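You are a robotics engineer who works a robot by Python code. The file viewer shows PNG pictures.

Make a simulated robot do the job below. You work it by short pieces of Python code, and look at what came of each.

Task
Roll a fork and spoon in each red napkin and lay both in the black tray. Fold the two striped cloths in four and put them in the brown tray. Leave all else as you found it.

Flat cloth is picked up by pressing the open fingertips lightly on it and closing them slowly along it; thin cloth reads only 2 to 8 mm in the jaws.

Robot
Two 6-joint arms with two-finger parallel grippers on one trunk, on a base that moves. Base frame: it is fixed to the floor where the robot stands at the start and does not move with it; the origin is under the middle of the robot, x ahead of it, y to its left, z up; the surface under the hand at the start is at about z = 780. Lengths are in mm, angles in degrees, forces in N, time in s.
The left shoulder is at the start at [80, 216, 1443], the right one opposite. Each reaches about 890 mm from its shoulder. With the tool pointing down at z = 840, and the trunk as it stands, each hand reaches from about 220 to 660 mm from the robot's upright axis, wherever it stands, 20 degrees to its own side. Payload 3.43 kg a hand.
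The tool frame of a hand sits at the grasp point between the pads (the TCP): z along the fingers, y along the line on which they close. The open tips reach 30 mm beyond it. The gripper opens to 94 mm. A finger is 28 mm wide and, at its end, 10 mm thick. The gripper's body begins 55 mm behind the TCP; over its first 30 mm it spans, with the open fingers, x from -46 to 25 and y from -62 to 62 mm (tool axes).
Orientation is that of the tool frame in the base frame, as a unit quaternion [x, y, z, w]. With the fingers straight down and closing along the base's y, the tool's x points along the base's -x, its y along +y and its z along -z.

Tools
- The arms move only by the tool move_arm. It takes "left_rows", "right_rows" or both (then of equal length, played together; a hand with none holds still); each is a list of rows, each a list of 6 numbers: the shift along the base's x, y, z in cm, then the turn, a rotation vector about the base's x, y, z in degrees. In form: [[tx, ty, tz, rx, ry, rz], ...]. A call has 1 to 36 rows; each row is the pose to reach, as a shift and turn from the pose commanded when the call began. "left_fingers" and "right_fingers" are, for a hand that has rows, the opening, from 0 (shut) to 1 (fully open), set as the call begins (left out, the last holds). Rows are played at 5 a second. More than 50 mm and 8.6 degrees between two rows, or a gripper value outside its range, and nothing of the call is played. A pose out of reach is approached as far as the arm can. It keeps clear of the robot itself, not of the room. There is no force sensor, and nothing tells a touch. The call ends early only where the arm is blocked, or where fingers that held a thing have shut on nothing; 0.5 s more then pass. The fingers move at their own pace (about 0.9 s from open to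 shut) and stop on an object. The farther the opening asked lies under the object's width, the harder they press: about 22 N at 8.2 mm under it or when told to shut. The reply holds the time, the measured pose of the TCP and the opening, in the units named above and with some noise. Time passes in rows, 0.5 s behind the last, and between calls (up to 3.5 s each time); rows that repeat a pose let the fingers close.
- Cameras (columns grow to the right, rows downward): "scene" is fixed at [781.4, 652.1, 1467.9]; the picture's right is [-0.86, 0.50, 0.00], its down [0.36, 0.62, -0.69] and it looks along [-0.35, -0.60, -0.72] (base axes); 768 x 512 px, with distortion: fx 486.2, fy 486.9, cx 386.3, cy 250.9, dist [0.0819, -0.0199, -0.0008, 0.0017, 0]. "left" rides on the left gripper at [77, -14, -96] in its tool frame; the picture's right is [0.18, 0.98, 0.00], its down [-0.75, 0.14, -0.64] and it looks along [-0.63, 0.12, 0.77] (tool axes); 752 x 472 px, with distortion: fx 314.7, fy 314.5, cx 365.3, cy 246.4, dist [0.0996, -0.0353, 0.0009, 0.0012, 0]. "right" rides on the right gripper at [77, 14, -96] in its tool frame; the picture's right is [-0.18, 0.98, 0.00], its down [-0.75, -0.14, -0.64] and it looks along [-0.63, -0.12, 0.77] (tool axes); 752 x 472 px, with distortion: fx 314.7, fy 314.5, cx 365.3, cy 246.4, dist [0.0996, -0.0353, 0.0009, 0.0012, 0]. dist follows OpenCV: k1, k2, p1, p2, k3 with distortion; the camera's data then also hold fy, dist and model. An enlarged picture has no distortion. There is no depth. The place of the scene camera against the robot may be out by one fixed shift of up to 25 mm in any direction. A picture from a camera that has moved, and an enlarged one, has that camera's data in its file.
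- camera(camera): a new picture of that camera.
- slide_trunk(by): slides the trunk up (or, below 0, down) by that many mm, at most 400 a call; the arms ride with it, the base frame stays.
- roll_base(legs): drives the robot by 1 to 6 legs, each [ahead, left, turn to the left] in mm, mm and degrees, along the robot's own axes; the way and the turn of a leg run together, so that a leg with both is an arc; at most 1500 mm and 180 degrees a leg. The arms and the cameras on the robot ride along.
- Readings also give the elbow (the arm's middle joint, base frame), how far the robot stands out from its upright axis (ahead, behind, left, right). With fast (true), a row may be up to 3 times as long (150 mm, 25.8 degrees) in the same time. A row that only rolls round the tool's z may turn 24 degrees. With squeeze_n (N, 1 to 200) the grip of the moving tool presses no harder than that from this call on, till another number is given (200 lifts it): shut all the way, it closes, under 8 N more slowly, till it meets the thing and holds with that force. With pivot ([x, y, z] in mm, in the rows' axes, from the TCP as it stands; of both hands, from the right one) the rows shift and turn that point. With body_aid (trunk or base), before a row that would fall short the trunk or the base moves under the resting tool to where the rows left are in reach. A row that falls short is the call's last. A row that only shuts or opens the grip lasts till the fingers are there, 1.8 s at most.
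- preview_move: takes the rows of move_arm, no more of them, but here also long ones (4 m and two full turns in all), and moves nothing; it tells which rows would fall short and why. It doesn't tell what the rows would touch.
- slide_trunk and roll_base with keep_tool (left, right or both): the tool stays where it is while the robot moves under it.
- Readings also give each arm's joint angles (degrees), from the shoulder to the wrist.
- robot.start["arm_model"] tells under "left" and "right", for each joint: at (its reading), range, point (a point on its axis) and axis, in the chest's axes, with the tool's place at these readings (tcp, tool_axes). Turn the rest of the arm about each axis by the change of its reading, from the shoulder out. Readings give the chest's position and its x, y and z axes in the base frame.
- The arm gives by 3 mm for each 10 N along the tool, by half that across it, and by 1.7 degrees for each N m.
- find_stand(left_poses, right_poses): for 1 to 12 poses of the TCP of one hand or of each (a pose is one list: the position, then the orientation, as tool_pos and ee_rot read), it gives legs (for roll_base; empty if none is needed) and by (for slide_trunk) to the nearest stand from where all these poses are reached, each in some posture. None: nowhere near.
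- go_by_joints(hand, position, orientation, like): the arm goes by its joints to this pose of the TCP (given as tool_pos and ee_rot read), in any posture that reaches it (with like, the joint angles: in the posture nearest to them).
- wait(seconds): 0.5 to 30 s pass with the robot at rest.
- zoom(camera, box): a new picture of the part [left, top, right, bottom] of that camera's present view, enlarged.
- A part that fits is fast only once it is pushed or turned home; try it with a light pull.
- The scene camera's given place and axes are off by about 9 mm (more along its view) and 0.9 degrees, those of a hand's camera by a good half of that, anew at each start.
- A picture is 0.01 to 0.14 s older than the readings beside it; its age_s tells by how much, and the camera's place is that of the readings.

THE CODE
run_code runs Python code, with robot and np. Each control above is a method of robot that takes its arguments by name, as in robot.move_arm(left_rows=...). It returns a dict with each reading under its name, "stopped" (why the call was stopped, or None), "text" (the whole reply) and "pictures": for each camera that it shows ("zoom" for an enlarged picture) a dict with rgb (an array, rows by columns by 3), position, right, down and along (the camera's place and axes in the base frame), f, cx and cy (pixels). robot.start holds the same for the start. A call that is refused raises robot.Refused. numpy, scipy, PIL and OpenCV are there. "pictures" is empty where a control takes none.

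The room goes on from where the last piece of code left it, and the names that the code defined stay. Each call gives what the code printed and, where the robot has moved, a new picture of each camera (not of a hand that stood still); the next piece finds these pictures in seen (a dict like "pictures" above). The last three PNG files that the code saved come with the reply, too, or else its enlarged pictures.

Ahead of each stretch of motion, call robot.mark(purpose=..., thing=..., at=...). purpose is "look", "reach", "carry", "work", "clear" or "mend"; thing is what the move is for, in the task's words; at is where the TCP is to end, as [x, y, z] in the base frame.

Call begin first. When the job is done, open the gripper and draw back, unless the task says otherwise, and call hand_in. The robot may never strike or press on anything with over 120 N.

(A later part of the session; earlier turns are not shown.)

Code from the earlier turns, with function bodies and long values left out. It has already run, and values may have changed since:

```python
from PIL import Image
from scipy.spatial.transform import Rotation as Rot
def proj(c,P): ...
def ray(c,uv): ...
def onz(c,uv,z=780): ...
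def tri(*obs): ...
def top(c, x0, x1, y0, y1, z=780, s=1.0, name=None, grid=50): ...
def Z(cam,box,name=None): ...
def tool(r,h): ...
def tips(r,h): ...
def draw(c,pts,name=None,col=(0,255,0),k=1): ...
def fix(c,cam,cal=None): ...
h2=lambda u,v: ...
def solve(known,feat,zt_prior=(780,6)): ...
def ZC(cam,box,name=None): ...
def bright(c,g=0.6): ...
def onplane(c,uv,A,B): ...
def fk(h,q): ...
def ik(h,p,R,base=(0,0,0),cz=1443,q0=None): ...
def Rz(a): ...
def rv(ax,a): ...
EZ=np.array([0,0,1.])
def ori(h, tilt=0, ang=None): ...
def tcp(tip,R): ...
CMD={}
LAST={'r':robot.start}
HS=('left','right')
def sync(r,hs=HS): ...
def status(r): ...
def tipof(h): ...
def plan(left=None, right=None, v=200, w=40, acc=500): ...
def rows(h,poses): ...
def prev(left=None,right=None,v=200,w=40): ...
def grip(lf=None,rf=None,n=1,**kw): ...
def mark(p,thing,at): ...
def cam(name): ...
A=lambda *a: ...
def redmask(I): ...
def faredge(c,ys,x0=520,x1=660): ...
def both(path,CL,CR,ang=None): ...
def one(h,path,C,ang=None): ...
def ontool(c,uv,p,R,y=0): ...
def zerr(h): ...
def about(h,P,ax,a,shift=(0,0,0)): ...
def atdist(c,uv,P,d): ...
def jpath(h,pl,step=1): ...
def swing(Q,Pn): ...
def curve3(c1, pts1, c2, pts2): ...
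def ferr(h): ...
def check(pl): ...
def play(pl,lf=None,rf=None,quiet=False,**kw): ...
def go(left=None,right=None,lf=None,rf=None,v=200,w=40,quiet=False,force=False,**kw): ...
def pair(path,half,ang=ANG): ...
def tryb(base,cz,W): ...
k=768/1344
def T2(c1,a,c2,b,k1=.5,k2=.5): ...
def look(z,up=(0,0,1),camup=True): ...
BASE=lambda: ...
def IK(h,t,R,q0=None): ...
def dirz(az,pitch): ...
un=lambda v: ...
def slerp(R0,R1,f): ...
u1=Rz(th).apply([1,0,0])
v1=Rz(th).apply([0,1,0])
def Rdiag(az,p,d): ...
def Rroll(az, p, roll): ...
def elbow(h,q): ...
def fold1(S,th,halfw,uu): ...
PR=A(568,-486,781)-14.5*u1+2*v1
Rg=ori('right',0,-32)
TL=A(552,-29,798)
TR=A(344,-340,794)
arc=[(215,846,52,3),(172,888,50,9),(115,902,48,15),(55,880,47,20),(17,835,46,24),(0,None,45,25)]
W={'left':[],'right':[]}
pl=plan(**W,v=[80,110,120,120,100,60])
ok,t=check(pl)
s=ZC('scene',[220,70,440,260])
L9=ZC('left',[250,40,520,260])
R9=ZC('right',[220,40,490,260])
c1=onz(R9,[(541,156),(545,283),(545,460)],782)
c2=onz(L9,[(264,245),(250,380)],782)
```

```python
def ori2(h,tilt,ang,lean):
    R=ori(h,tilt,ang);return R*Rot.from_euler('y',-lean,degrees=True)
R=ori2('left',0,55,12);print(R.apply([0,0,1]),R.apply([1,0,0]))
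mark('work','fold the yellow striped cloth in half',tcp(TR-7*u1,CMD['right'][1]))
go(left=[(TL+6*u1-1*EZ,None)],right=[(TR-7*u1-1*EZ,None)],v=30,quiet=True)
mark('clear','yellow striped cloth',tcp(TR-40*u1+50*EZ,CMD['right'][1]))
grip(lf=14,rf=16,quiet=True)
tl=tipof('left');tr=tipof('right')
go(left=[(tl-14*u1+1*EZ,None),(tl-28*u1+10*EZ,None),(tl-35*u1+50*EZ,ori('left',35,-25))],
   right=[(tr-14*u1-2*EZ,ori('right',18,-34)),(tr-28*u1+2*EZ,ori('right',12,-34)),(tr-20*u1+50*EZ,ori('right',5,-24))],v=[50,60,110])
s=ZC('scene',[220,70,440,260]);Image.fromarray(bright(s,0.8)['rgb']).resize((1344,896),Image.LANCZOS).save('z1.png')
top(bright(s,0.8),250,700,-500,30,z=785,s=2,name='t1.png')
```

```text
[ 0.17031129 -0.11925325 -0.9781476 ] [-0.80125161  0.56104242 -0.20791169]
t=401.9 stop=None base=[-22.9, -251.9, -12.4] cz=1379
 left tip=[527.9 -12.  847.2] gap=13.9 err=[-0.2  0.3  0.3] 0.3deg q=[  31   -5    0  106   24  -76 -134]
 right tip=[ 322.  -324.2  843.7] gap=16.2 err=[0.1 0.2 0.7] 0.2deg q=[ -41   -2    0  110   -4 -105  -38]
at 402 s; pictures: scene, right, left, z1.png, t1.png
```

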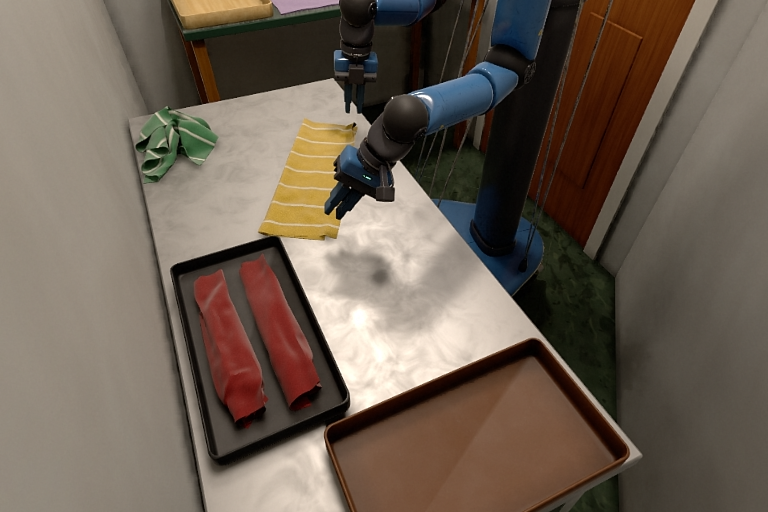

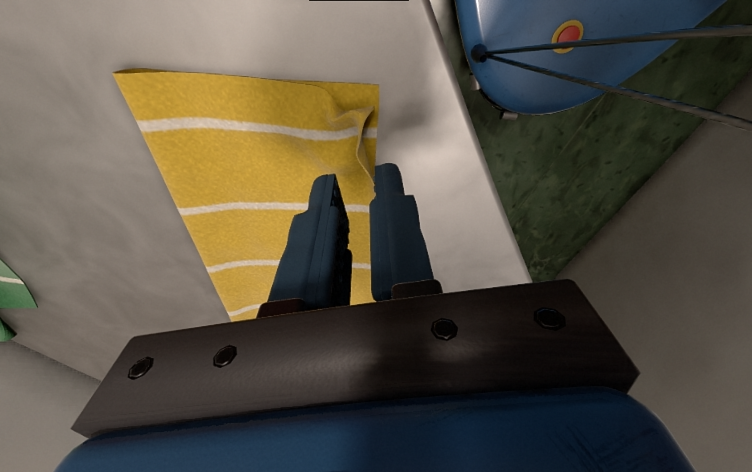

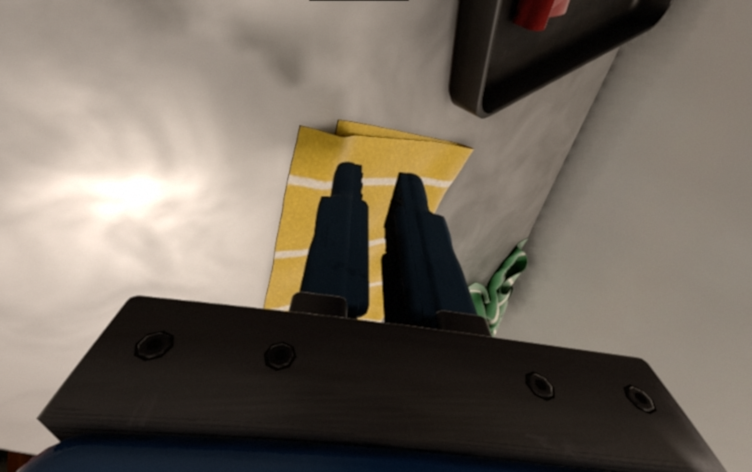

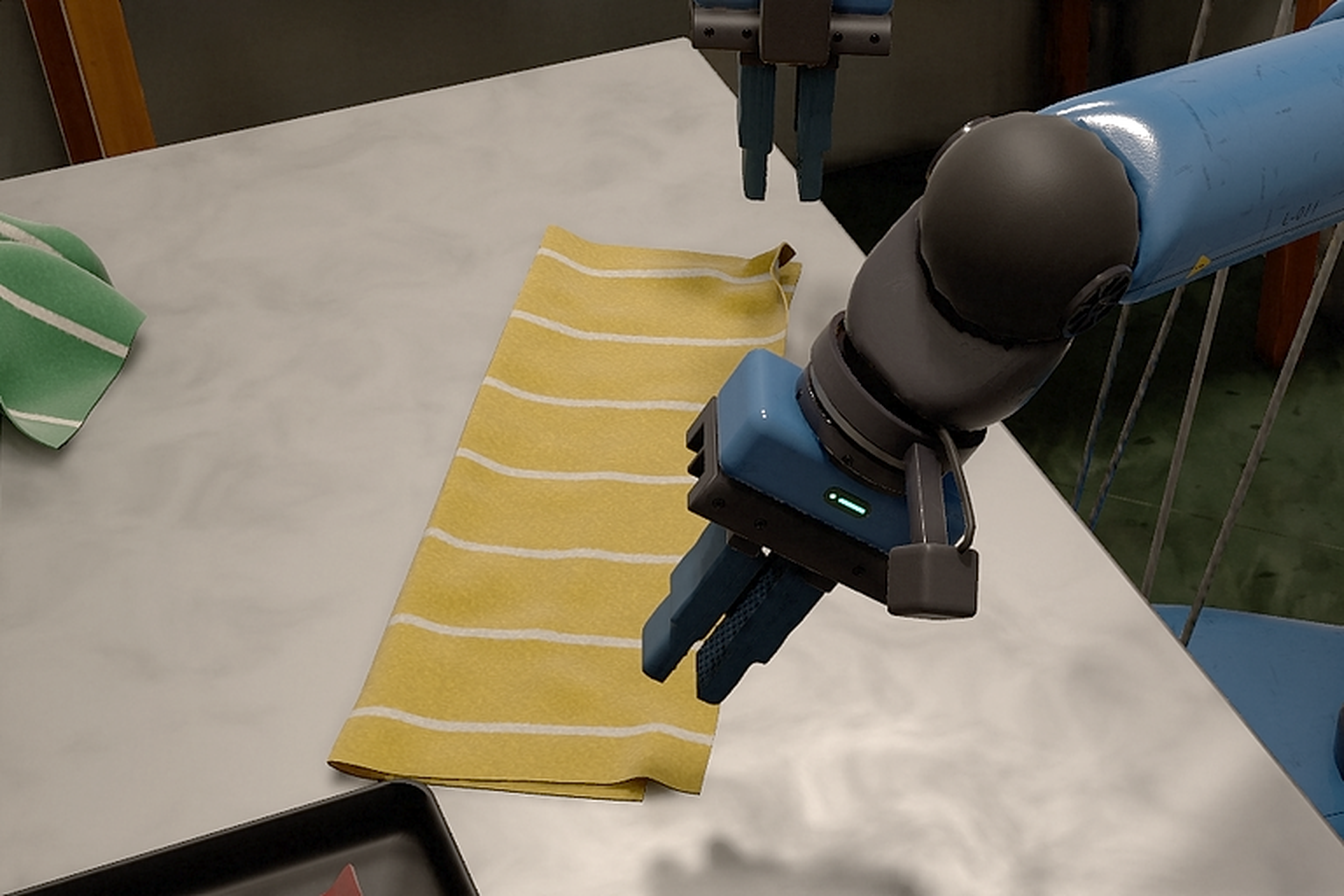

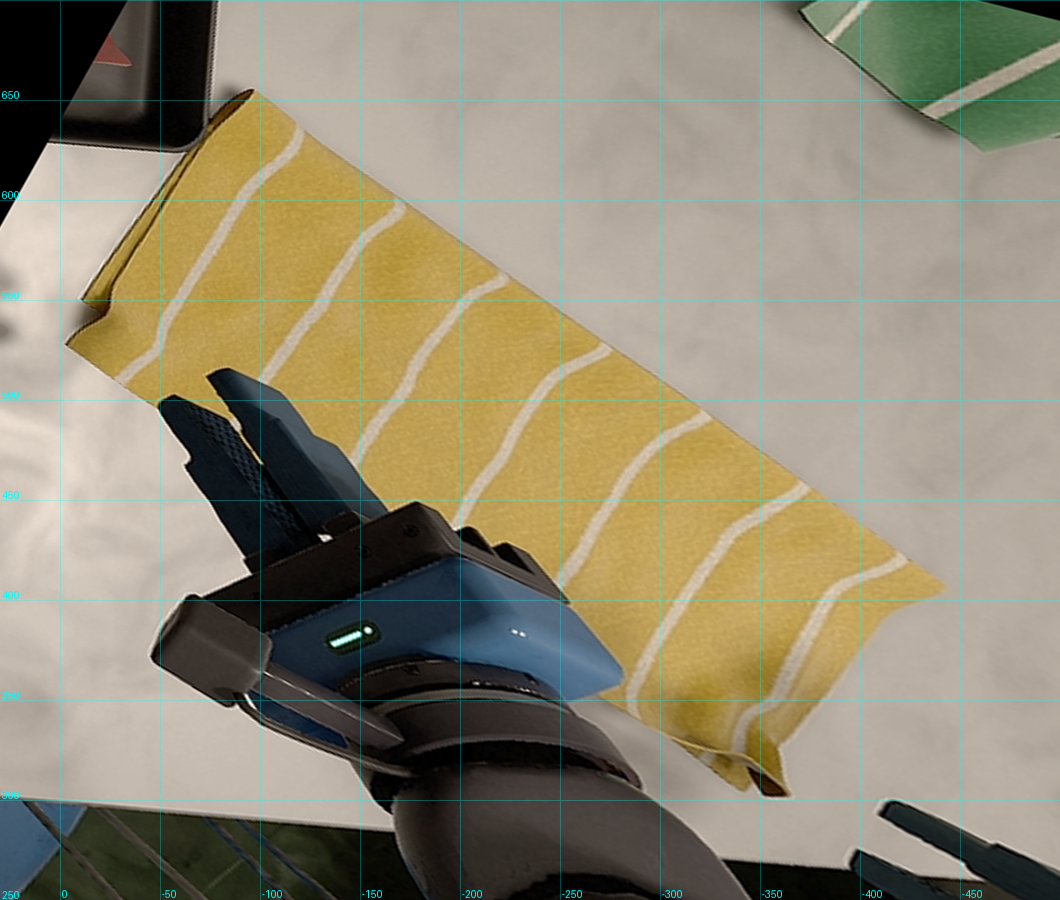

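```python
sync(LAST['r'])
R9=ZC('right',[90,30,420,240]);Image.fromarray(bright(R9,0.8)['rgb']).resize((1504,944),Image.LANCZOS).save('z1.png')
C1=A(302,-348,781);ue=un(A(410,-432,781)-C1);ve=np.cross(EZ,ue);ang2=np.degrees(np.arctan2(ve[1],ve[0]));print(ang2)
PL=C1+25*ue+12*ve;PR=C1+114*ue+12*ve
for ll,lr in [(6,6),(9,9),(12,12),(15,15),(18,18)]:
    RL=ori2('left',5,ang2,ll);RR=ori2('right',5,ang2,lr)
    pl=plan(left=[(A(420,-170,870),slerp(CMD['left'][1],RL,.5)),(PL+45*EZ,RL),(PL+2*EZ,RL)],right=[(A(380,-380,860),slerp(CMD['right'][1],RR,.7)),(PR+45*EZ,RR),(PR+2*EZ,RR)],v=170)
    ok,t=check(pl);print(ll,lr,ok,t[:260],IK('left',PL,RL),IK('right',PR,RR))
```

```text
52.1250163489018
6 6 True every row is in reach (array([-44,   0,   0,  96,  -7, -92,  18]), 0.0) (array([ -18,    7,    0,   88,    8,  -96, -136]), 0.0)
9 9 True every row is in reach (array([-45,  -2,   0,  98,  -8, -89,  19]), 0.0) (array([ -17,    8,    0,   86,   10,  -97, -137]), 0.0)
12 12 True every row is in reach (array([-45,  -4,   0, 100,  -9, -86,  19]), 0.0) (array([ -16,   10,    0,   84,   12,  -99, -138]), 0.0)
15 15 True every row is in reach (array([-46,  -6,   0, 101, -10, -83,  20]), 0.0) (array([ -15,   11,    0,   81,   14, -101, -139]), 0.0)
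18 18 True every row is in reach (array([-47,  -7,   0, 102, -11, -80,  21]), 0.0) (array([ -14,   13,    0,   78,   15, -102, -140]), 0.0)
at 402 s; pictures: scene, z1.png
```

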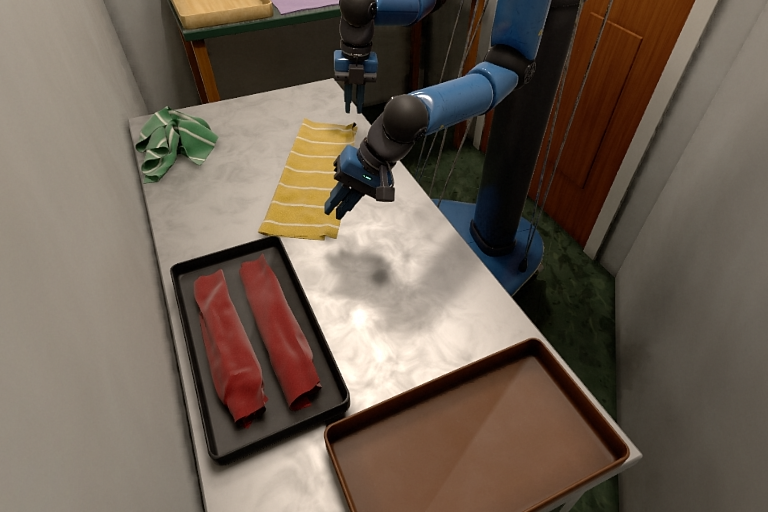

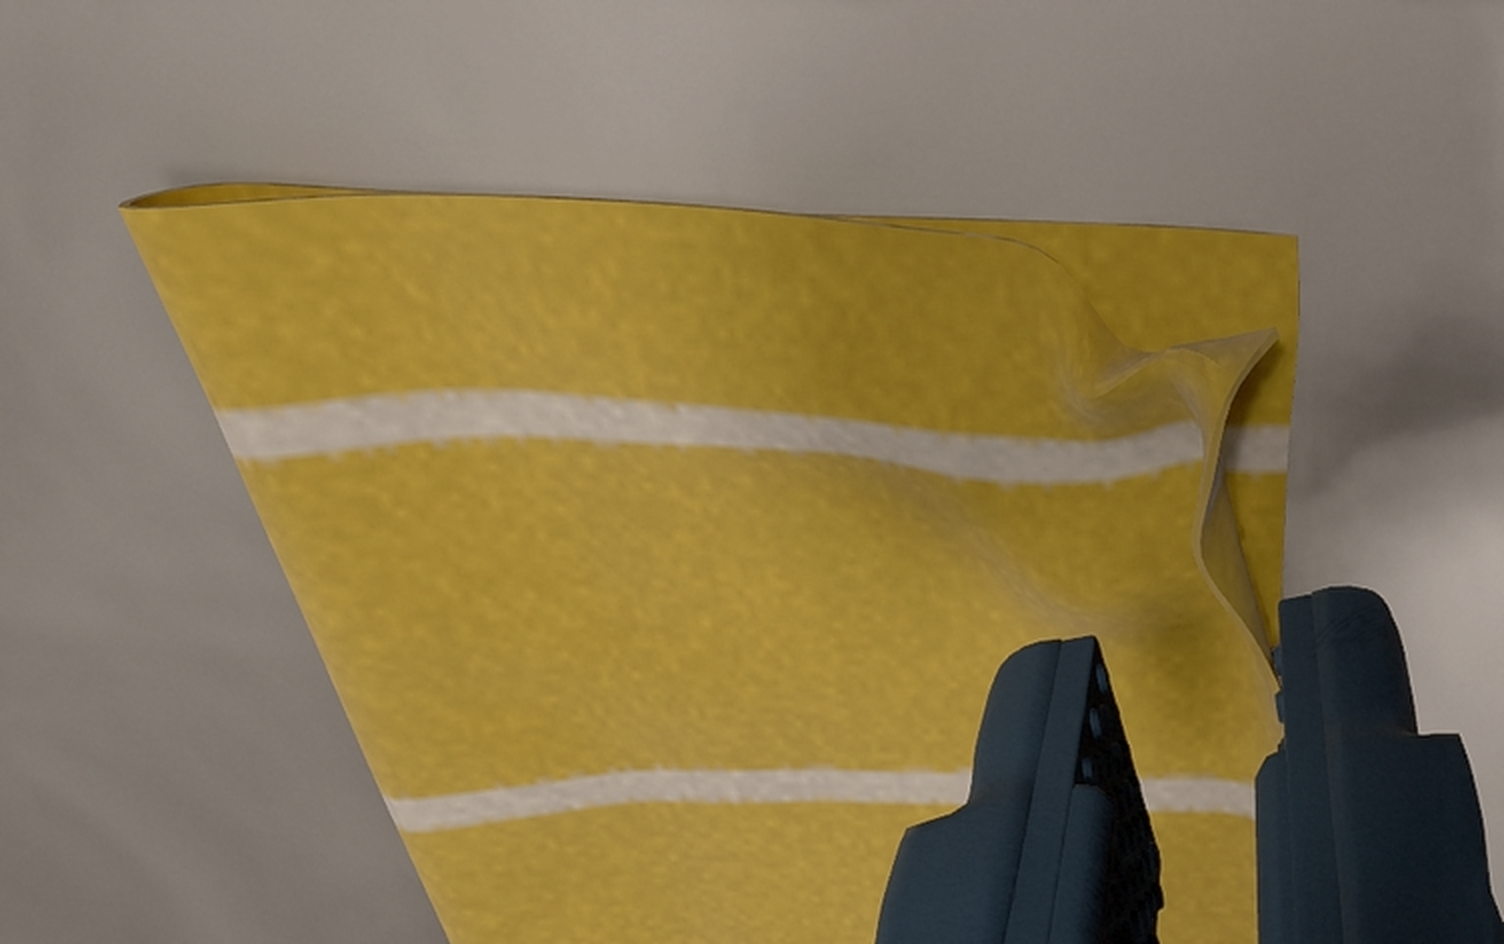

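```python
def spheres(h,p,R,q,base,cz):
    _,_,pts=fk(h,q);Rb=Rz(base[2]);P=[Rb.apply(x)+[base[0],base[1],cz] for x in pts]
    sh,el,wr=P[1],P[3],P[5];out=[]
    for f in np.linspace(0,1,8): out.append((sh+(el-sh)*f,58));out.append((el+(wr-el)*f,48))
    fl=p-R.apply([0,0,130])
    for f in np.linspace(0,1,4): out.append((wr+(fl-wr)*f,48))
    for z in (-70,-100):
        for y in (-40,0,40): out.append((p+R.apply([0,y,z]),27))
    out.append((p+R.apply([-30,0,-72]),20));out.append((p+R.apply([-30,0,-95]),20));out.append((p+R.apply([77,0,-96]),30))
    for z in (20,-5,-30): out.append((p+R.apply([0,0,z]),22))
    return out
def clear(pl,base=None,cz=None,step=1,verbose=False):
    base=BASE() if base is None else base;cz=LAST['r']['chest position'][2] if cz is None else cz
    N=len(next(iter(pl.values())));q={h:np.array(LAST['r'][h+'_joint angles'],float) for h in HS};res=[]
    for i in list(range(0,N,step))+[N-1]:
        Sx={};E=[]
        for h in HS:
            p,R=pl[h][i] if h in pl else CMD[h]
            q[h],e=ik(h,p,R,base,cz,q[h]);Sx[h]=spheres(h,p,R,q[h],base,cz);E.append(round(e))
        a=np.array([x[0] for x in Sx['left']]);b=np.array([x[0] for x in Sx['right']]);ra=np.array([x[1] for x in Sx['left']]);rb=np.array([x[1] for x in Sx['right']])
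        D=np.linalg.norm(a[:,None]-b[None],axis=2)-ra[:,None]-rb[None];res.append(round(D.min()))
        if verbose: print(i,round(D.min()),E,np.round(q['left']).astype(int),np.round(q['right']).astype(int))
    return res
_,_,pts=fk('left',np.array(LAST['r']['left_joint angles'],float));print(np.round(pts),LAST['r']['left_elbow'] if 'left_elbow' in LAST['r'] else [k_ for k_ in LAST['r']])
for ll in (8,11,14):
    RL=ori2('left',5,ang2,ll);RR=ori2('right',5,ang2,ll)
    pl=plan(left=[(A(420,-170,870),slerp(CMD['left'][1],RL,.5)),(PL+45*EZ,RL),(PL+2*EZ,RL)],right=[(A(400,-400,860),slerp(CMD['right'][1],RR,.6)),(PR+45*EZ,RR),(PR+2*EZ,RR)],v=170)
    print(ll,clear(pl))
```

```text
[[  80.  216.  102.]
 [  80.  216.    0.]
 [  71.  211. -108.]
 [  83.  218. -364.]
 [ 175.  272. -380.]
 [ 357.  380. -338.]
 [ 396.  372. -396.]] [104.0, -56.0, 1014.0]
8 [219, 228, 237, 220, 203, 185, 165, 142, 118, 94, 71, 50, 32, 15, 11, 11, 11, 11]
11 [220, 229, 240, 223, 207, 189, 170, 148, 124, 102, 79, 59, 42, 27, 23, 23, 23, 23]
14 [220, 230, 241, 225, 210, 194, 175, 154, 131, 109, 87, 68, 52, 40, 36, 37, 37, 37]
at 402 s; pictures: none, as the robot has not moved
```

```python
RL=ori2('left',5,ang2,12);RR=ori2('right',5,ang2,12)
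PL=C1+27*ue+13*ve;PR=C1+114*ue+12*ve
mark('reach','end of the folded yellow cloth',tcp(PL,RL))
go(left=[(A(420,-170,870),slerp(CMD['left'][1],RL,.5)),(PL+50*EZ,RL),(PL+30*EZ,RL)],right=[(A(400,-400,860),slerp(CMD['right'][1],RR,.6)),(PR+50*EZ,RR),(PR+30*EZ,RR)],v=[170,170,80],lf=36,rf=36)
L9=cam('left');R9=cam('right')
top(bright(L9,0.8),270,450,-470,-290,z=783,s=5,name='t1.png',grid=10)
top(bright(R9,0.8),270,450,-470,-290,z=783,s=5,name='t2.png',grid=10)
```

```text
t=405.8 stop=None base=[-22.9, -251.9, -12.4] cz=1379
 left tip=[ 331.1 -355.1  811.4] gap=35.9 err=[-0.2 -0.8  0.4] 0.2deg q=[-45  -3   0 104  -9 -92  18]
 right tip=[ 399.8 -408.7  810. ] gap=36.1 err=[ 0.3 -0.1 -0.9] 0.4deg q=[ -16   10    0   89   12 -104 -137]
at 406 s; pictures: scene, right, left, t1.png, t2.png
```

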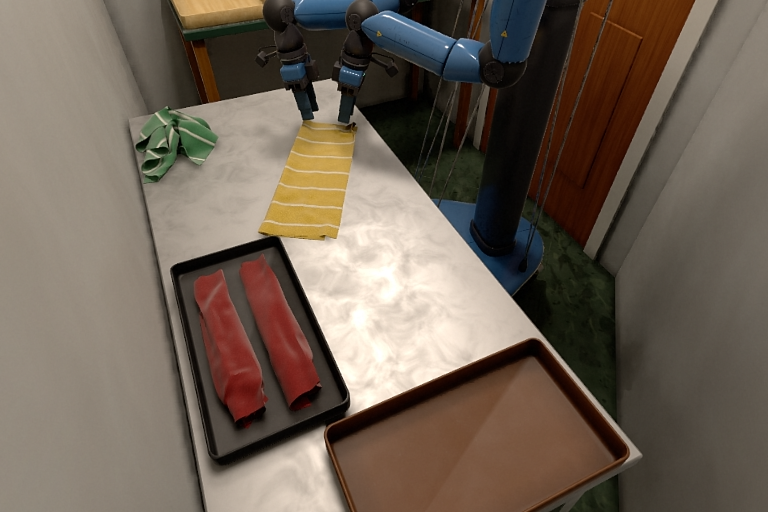

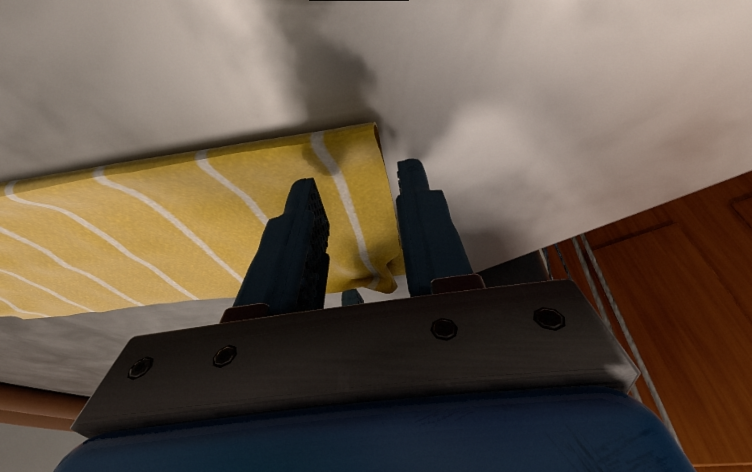

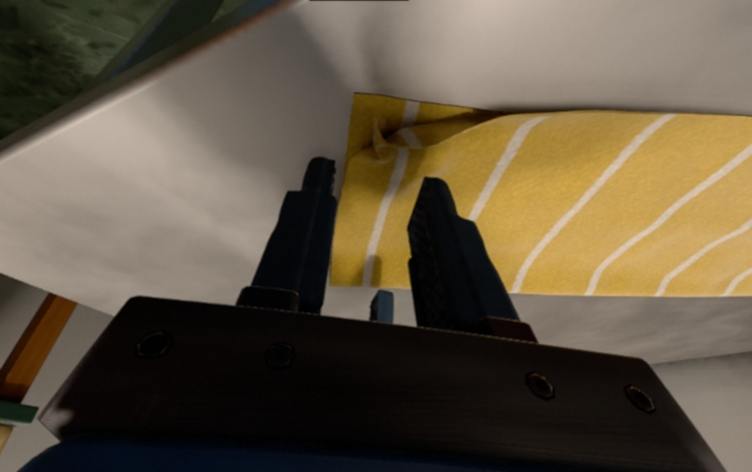

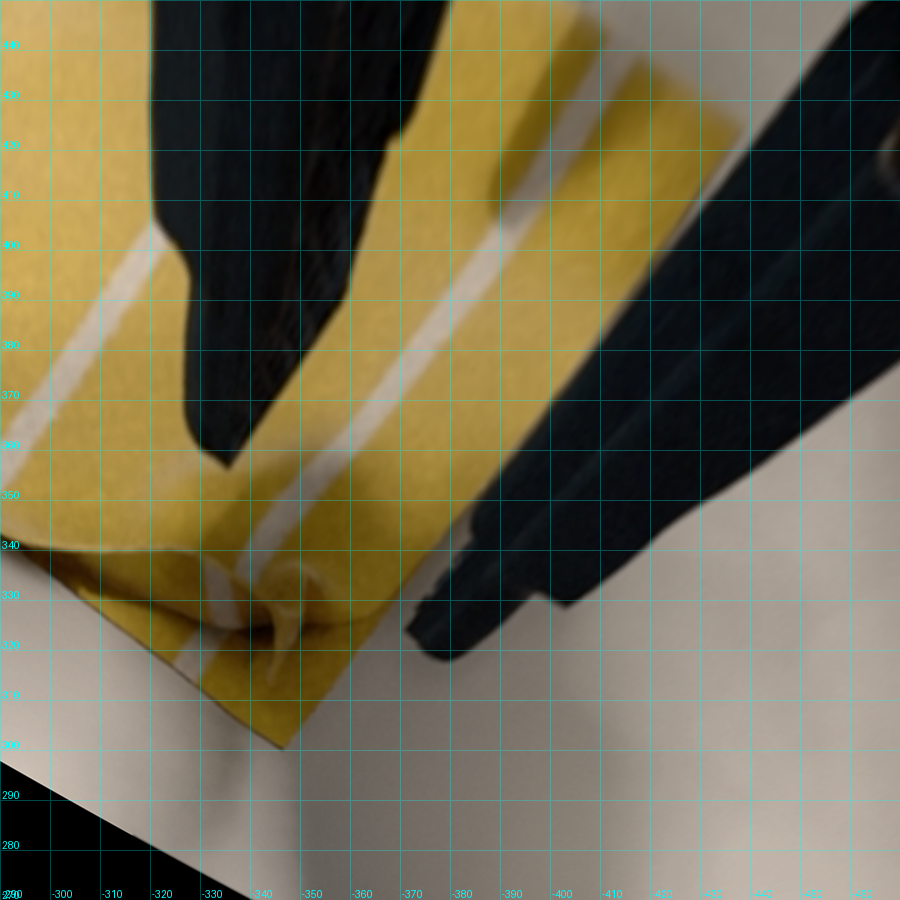

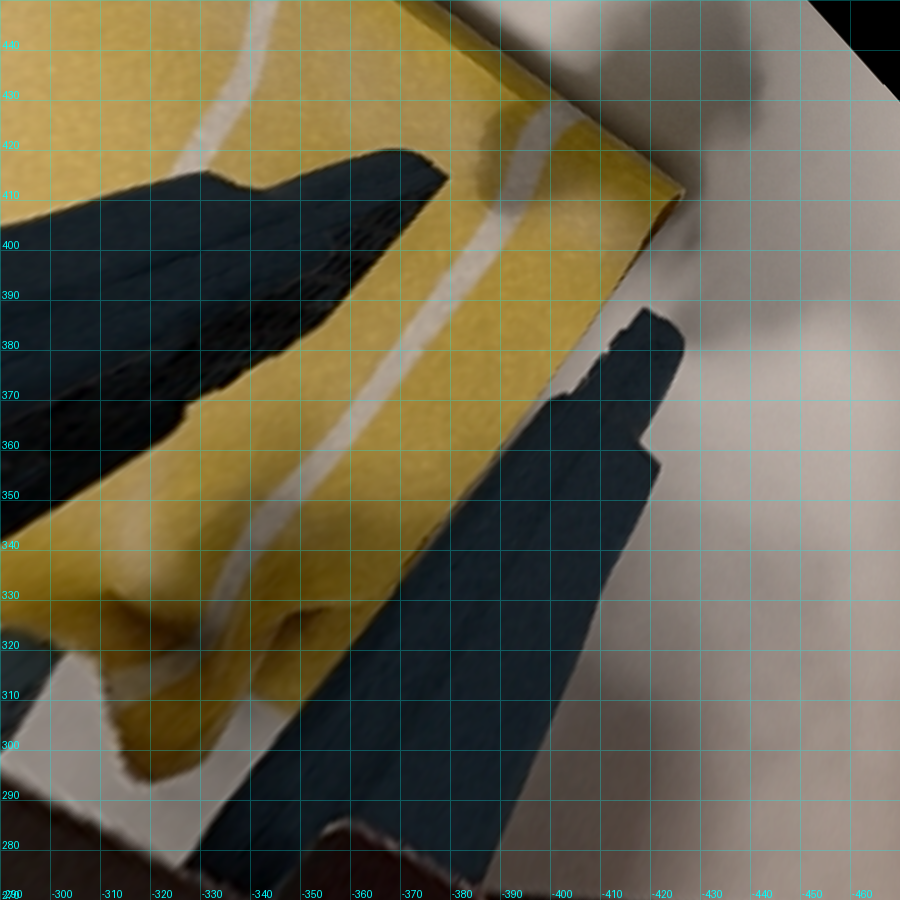

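```python
sync(LAST['r'])
E0=A(300,-346.5,781);ue=un(A(412,-430,781)-E0);ve=np.cross(EZ,ue)
PL=E0+33*ue+12*ve;PR=E0+117*ue+13*ve
mark('reach','end of the folded yellow cloth',tcp(PL,RL))
go(left=[(PL+16*EZ,None),(PL+1.2*EZ,None)],right=[(PR+16*EZ,None),(PR+1.2*EZ,None)],v=[60,25])
print(zerr('left'),zerr('right'));assert max(zerr('left'),zerr('right'))<4.5
mark('work','pinch the end of the folded yellow cloth',tcp(PL,RL))
grip(lf=0,rf=0,squeeze_n=20)
c=ZC('left',[280,70,480,220]);Image.fromarray(bright(c,0.55)['rgb']).save('z1.png')
c=ZC('right',[260,70,460,220]);Image.fromarray(bright(c,0.6)['rgb']).save('z2.png')
```

```text
t=407.4 stop=None base=[-23.0, -251.9, -12.4] cz=1379
 left tip=[ 333.6 -356.4  785.1] gap=35.4 err=[0.  0.2 2.9] 0.2deg q=[-45  -3   0  99  -8 -87  18]
 right tip=[ 401.3 -405.6  784.9] gap=36.3 err=[-0.3  0.5  2.7] 0.1deg q=[ -16   10    0   84   12  -99 -137]
2.8564527677002616 2.7319407128021567
t=408.4 stop=None base=[-22.9, -251.9, -12.4] cz=1379
 left tip=[ 333.9 -356.9  784.8] gap=2.7 err=[ 0.1 -0.4  2.6] 0.3deg q=[-45  -3   0  99  -9 -87  19]
 right tip=[ 401.5 -405.1  784.3] gap=7.2 err=[-0.1  1.   2.1] 0.1deg q=[ -16   10    0   84   12  -99 -137]
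at 408 s; pictures: scene, right, left, z1.png, z2.png
```

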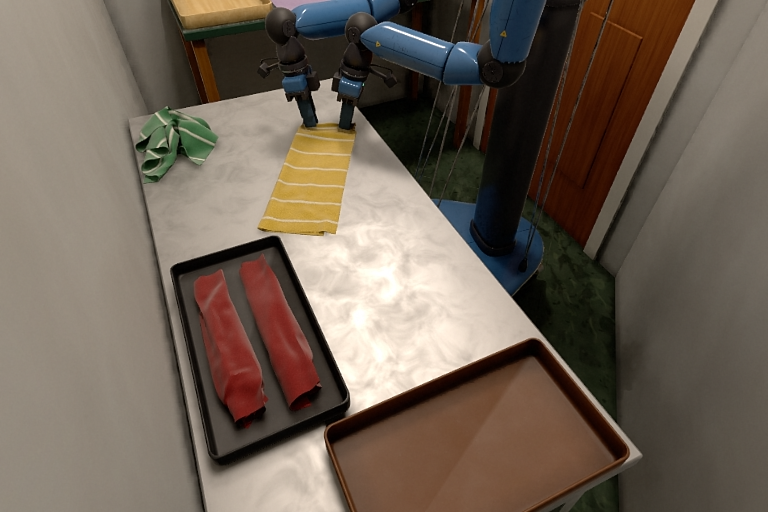

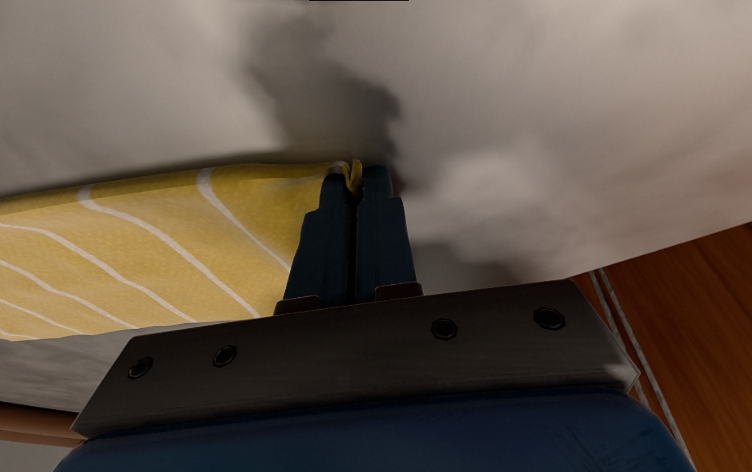

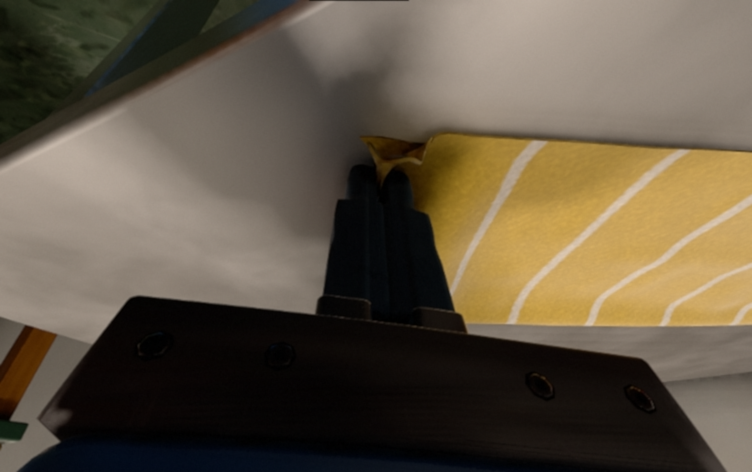

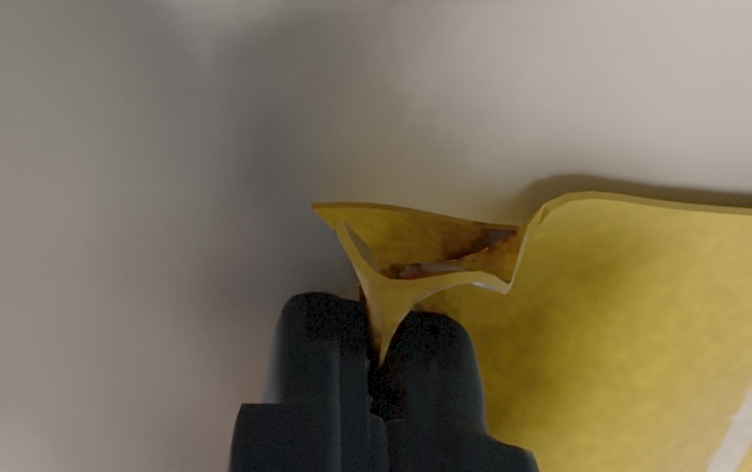

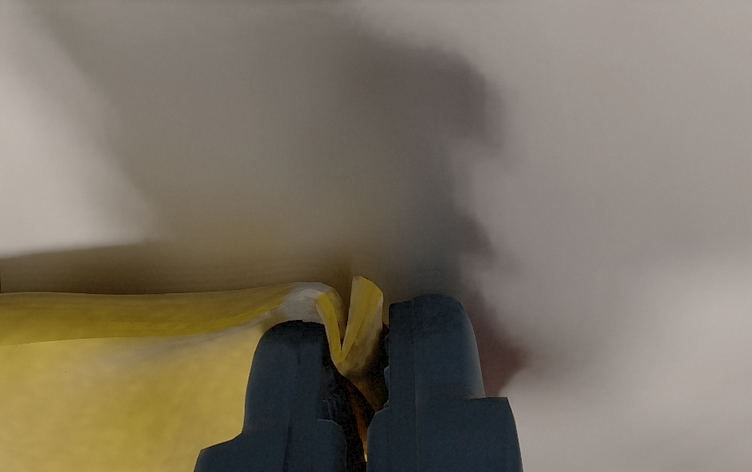

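```python
mark('work','lift the end of the folded yellow cloth',tcp(PL+28*EZ+6*ve,RL))
go(left=[(PL+28*EZ+6*ve,None)],right=[(PR+28*EZ+6*ve,None)],v=45,squeeze_n=200)
L9=ZC('left',[280,50,500,220]);Image.fromarray(bright(L9,0.55)['rgb']).save('z1.png')
R9=ZC('right',[240,50,460,220]);Image.fromarray(bright(R9,0.6)['rgb']).save('z2.png')
s=ZC('scene',[285,95,375,160]);Image.fromarray(bright(s,0.7)['rgb']).save('z3.png')
```

```text
t=409.9 stop=None base=[-22.9, -251.9, -12.4] cz=1379
 left tip=[ 337.5 -351.9  808.7] gap=2.5 err=[ 0.1 -0.2 -0.3] 0.3deg q=[-44  -3   0 104  -9 -91  17]
 right tip=[ 405.3 -401.1  809.2] gap=3.0 err=[0.1 0.2 0.2] 0.2deg q=[ -17   11    0   88   12 -104 -136]
at 410 s; pictures: scene, right, left, z1.png, z2.png, z3.png
```

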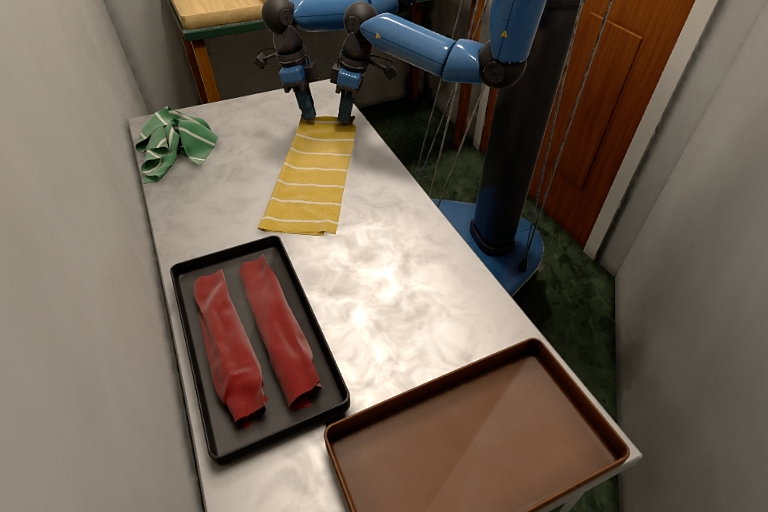

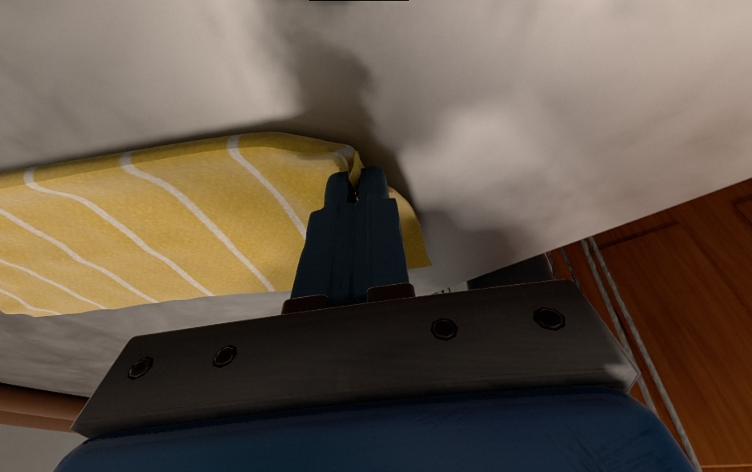

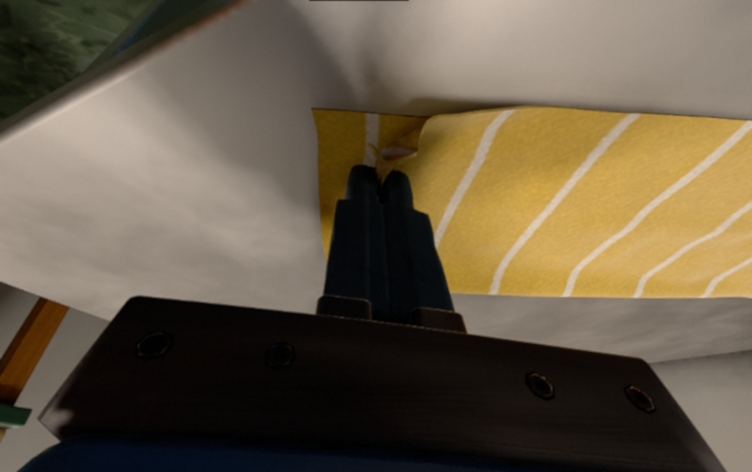

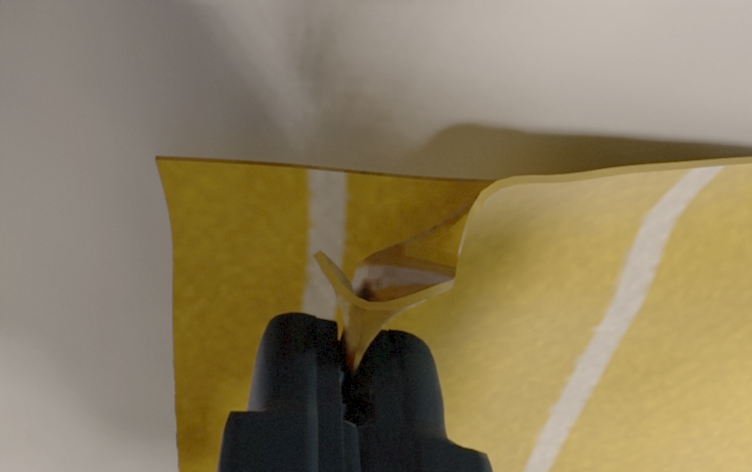

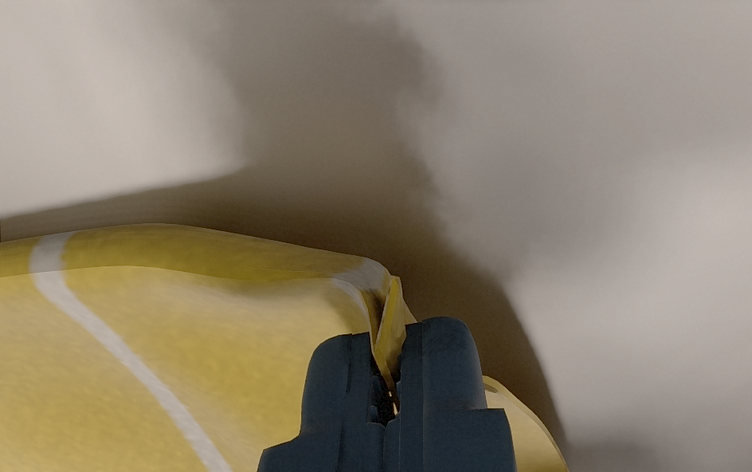

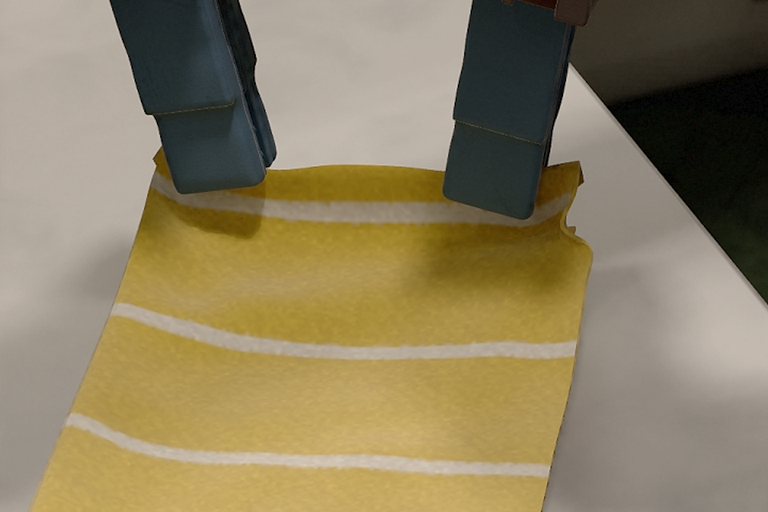

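```python
cb=onz(L9,[(157,157),(175,300),(177,460)],782);print(cb,(cb-E0)@ue,(cb-E0)@ve,(tipof('left')-E0)@ve)
vb=float(((cb-E0)@ve)[1])
RL=ori2('left',2,ang2,12)
mark('mend','end of the folded yellow cloth: take the lower layer too',tcp(E0+33*ue+(vb+22)*ve,RL))
go(left=[(E0+33*ue+(vb+30)*ve+6*EZ,RL)],right=[(PR+5*EZ+5*ve,None)],v=40,quiet=True)
go(left=[(E0+33*ue+(vb+22)*ve+5.5*EZ,RL)],lf=28,v=12)
L9=ZC('left',[280,50,500,220]);Image.fromarray(bright(L9,0.55)['rgb']).save('z1.png')
```

```text
[[ 302.9 -361.2  782. ]
 [ 325.4 -373.4  782. ]
 [ 358.6 -395.5  782. ]] [11.1112644  36.44186923 76.26811972] [-10.05185572  -6.38436896  -4.25839342] 17.999999999999947
t=414.0 stop=None base=[-22.9, -251.9, -12.4] cz=1379
 left tip=[ 336.5 -353.5  786.3] gap=27.6 err=[ 0.6  0.1 -0.2] 0.5deg q=[-43  -4   0 100  -6 -86  16]
 right tip=[ 404.6 -401.9  787.9] gap=3.0 err=[0.  0.2 1.9] 0.1deg q=[ -17   11    0   84   12 -100 -137]
at 414 s; pictures: scene, right, left, z1.png
```

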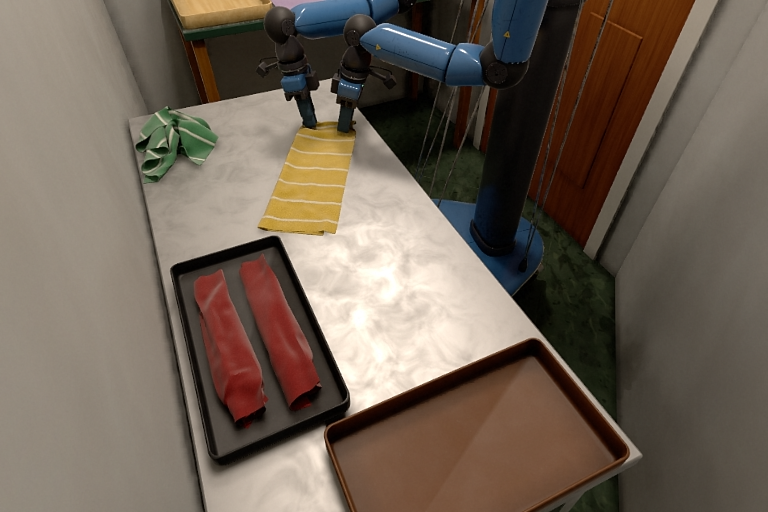

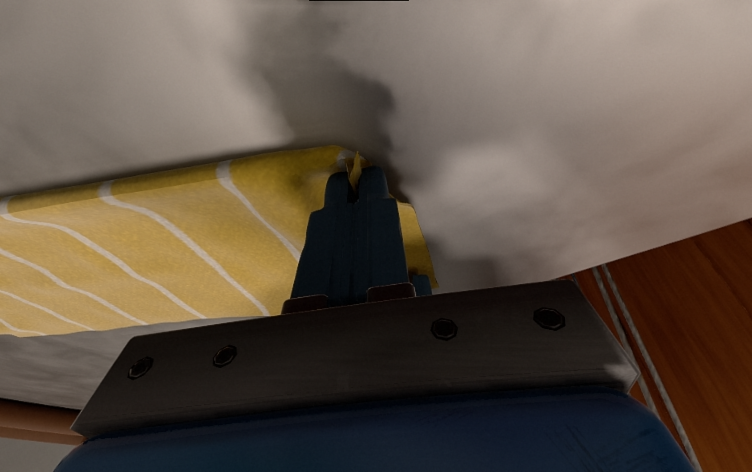

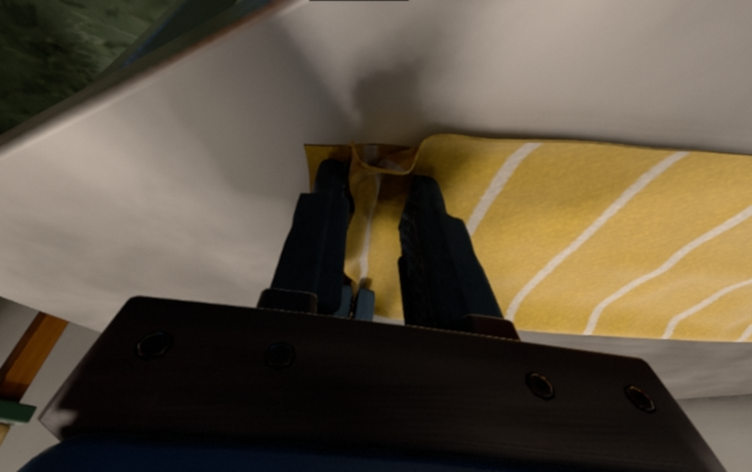

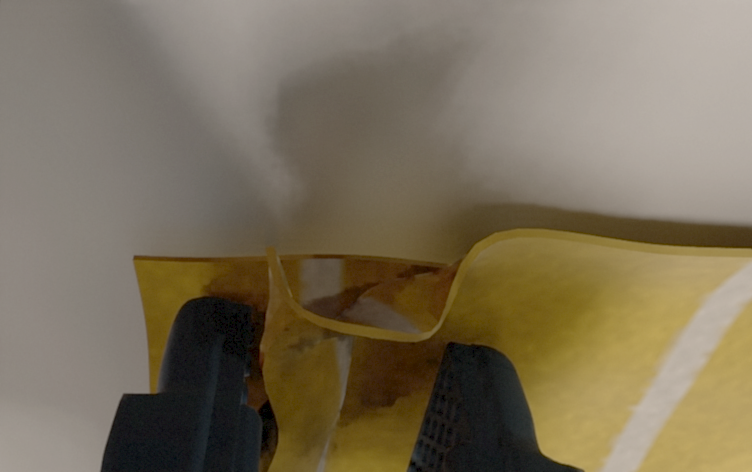

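```python
import inspect
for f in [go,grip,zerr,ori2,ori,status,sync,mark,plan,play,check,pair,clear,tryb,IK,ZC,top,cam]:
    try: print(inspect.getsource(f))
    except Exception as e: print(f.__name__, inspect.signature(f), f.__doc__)
status()
import time; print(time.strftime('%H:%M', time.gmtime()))
ZC('left',[200,120,560,400])
```

```text
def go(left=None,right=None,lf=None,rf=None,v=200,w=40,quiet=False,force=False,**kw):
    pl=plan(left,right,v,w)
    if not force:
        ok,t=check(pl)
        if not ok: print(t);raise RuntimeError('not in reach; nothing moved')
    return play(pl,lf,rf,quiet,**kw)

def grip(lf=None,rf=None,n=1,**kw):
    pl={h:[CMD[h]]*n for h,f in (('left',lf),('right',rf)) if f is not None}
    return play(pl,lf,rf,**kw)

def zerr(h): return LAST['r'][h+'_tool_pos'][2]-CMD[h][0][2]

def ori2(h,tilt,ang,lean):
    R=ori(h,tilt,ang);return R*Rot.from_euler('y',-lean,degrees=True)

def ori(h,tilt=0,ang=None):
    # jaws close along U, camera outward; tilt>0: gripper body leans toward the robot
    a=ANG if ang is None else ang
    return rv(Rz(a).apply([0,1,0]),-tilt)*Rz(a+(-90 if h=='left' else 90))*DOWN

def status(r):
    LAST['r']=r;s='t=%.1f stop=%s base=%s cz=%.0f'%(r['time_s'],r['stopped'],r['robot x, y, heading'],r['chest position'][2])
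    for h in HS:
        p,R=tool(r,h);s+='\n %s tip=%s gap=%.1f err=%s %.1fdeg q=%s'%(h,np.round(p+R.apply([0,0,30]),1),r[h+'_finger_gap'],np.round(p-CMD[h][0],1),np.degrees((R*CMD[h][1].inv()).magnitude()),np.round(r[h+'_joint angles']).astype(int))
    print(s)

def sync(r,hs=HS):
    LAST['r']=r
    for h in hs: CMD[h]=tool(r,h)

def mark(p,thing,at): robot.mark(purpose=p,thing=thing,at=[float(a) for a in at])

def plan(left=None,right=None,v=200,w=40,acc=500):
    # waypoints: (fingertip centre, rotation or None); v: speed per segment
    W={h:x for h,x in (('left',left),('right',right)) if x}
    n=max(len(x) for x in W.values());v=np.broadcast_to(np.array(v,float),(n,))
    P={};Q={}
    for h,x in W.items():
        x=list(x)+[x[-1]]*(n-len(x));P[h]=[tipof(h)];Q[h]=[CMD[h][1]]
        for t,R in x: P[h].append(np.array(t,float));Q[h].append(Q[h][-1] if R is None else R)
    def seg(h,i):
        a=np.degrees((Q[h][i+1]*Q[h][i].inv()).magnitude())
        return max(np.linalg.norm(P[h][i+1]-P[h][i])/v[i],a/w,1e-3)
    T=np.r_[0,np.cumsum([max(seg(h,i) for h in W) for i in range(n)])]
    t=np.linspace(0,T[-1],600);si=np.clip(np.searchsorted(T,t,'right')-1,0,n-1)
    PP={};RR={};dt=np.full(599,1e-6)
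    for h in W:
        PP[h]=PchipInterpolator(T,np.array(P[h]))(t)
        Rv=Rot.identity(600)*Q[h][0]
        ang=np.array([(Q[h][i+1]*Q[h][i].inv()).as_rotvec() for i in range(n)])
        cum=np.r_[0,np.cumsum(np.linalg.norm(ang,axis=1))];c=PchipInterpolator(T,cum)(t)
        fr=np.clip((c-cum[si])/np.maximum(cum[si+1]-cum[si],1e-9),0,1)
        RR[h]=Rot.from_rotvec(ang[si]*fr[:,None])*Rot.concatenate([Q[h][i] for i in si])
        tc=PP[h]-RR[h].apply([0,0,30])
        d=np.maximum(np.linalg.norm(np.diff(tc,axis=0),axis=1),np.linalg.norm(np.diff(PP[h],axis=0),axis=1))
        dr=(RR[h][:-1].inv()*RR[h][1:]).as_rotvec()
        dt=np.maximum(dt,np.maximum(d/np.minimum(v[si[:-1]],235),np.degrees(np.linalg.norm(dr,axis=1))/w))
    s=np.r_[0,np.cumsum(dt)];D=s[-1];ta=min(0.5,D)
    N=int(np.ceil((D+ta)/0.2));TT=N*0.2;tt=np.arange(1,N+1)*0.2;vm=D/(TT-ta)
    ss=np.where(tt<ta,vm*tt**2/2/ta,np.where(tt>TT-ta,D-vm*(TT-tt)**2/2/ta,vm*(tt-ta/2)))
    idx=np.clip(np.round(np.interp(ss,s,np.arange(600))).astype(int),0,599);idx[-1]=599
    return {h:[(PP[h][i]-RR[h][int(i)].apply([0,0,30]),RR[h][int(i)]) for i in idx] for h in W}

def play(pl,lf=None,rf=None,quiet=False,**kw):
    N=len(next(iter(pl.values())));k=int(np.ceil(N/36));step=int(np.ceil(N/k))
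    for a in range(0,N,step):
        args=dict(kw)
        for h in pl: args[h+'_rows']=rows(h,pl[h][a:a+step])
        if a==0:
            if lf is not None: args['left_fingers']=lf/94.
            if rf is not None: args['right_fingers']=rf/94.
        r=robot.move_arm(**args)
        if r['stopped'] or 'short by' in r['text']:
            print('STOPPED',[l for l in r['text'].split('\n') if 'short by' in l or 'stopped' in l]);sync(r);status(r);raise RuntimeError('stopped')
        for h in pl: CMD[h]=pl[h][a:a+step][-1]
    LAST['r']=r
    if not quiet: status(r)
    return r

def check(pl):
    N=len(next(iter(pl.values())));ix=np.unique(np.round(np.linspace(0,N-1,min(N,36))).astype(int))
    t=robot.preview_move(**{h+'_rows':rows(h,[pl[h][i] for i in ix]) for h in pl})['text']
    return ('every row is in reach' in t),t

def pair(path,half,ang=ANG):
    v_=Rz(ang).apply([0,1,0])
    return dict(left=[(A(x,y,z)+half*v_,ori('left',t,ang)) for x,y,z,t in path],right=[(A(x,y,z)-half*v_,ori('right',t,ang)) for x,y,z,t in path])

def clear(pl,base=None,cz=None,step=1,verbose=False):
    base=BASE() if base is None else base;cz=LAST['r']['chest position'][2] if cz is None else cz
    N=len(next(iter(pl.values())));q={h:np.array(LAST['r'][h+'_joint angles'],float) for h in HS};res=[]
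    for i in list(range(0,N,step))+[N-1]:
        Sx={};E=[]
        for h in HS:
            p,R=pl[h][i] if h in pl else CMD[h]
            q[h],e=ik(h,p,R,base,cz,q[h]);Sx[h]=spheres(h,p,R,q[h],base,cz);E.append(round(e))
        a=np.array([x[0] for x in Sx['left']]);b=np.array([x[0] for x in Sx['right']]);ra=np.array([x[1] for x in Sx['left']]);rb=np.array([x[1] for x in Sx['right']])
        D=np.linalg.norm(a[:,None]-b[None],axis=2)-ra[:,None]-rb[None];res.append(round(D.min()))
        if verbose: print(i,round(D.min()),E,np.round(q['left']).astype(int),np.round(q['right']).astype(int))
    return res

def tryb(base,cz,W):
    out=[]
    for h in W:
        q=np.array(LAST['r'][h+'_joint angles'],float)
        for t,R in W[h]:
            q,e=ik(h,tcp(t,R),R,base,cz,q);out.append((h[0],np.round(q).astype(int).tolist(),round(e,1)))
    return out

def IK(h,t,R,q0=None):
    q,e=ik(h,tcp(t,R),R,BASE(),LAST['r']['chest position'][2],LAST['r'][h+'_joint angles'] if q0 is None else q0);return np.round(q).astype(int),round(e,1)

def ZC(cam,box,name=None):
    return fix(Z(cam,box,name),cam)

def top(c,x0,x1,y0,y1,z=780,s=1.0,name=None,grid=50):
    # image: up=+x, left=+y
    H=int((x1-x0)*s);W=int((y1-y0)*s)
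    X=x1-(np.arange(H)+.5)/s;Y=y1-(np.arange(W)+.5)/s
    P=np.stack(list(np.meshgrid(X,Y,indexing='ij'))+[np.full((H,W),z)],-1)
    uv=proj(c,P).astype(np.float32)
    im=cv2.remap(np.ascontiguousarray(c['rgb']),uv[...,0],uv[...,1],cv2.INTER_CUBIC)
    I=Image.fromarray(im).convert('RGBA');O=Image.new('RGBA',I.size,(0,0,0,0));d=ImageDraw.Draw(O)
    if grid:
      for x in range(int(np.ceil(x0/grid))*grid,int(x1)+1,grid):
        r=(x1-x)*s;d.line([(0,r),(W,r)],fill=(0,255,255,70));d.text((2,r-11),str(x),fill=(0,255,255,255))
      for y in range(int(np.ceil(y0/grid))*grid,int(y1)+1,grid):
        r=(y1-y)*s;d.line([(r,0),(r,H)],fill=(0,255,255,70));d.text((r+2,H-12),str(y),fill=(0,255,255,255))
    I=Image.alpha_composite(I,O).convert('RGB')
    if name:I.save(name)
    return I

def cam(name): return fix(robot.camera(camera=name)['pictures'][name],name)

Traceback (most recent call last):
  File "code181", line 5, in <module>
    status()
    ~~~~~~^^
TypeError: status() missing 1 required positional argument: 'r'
at 414 s; pictures: none, as the robot has not moved
```

```python
status(LAST['r'])
c=cam('left');Image.fromarray(c['rgb']).resize((1504,944),Image.BICUBIC).save('l.png')
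c=cam('scene');Image.fromarray(c['rgb']).resize((1344,896),Image.BICUBIC).save('s.png')
z=ZC('left',[260,160,520,380]);Image.fromarray(z['rgb']).save('lz.png')
```

```text
t=414.0 stop=None base=[-22.9, -251.9, -12.4] cz=1379
 left tip=[ 336.5 -353.5  786.3] gap=27.6 err=[ 0.6  0.1 -0.2] 0.5deg q=[-43  -4   0 100  -6 -86  16]
 right tip=[ 404.6 -401.9  787.9] gap=3.0 err=[0.  0.2 1.9] 0.1deg q=[ -17   11    0   84   12 -100 -137]
at 414 s; pictures: l.png, s.png, lz.png
```

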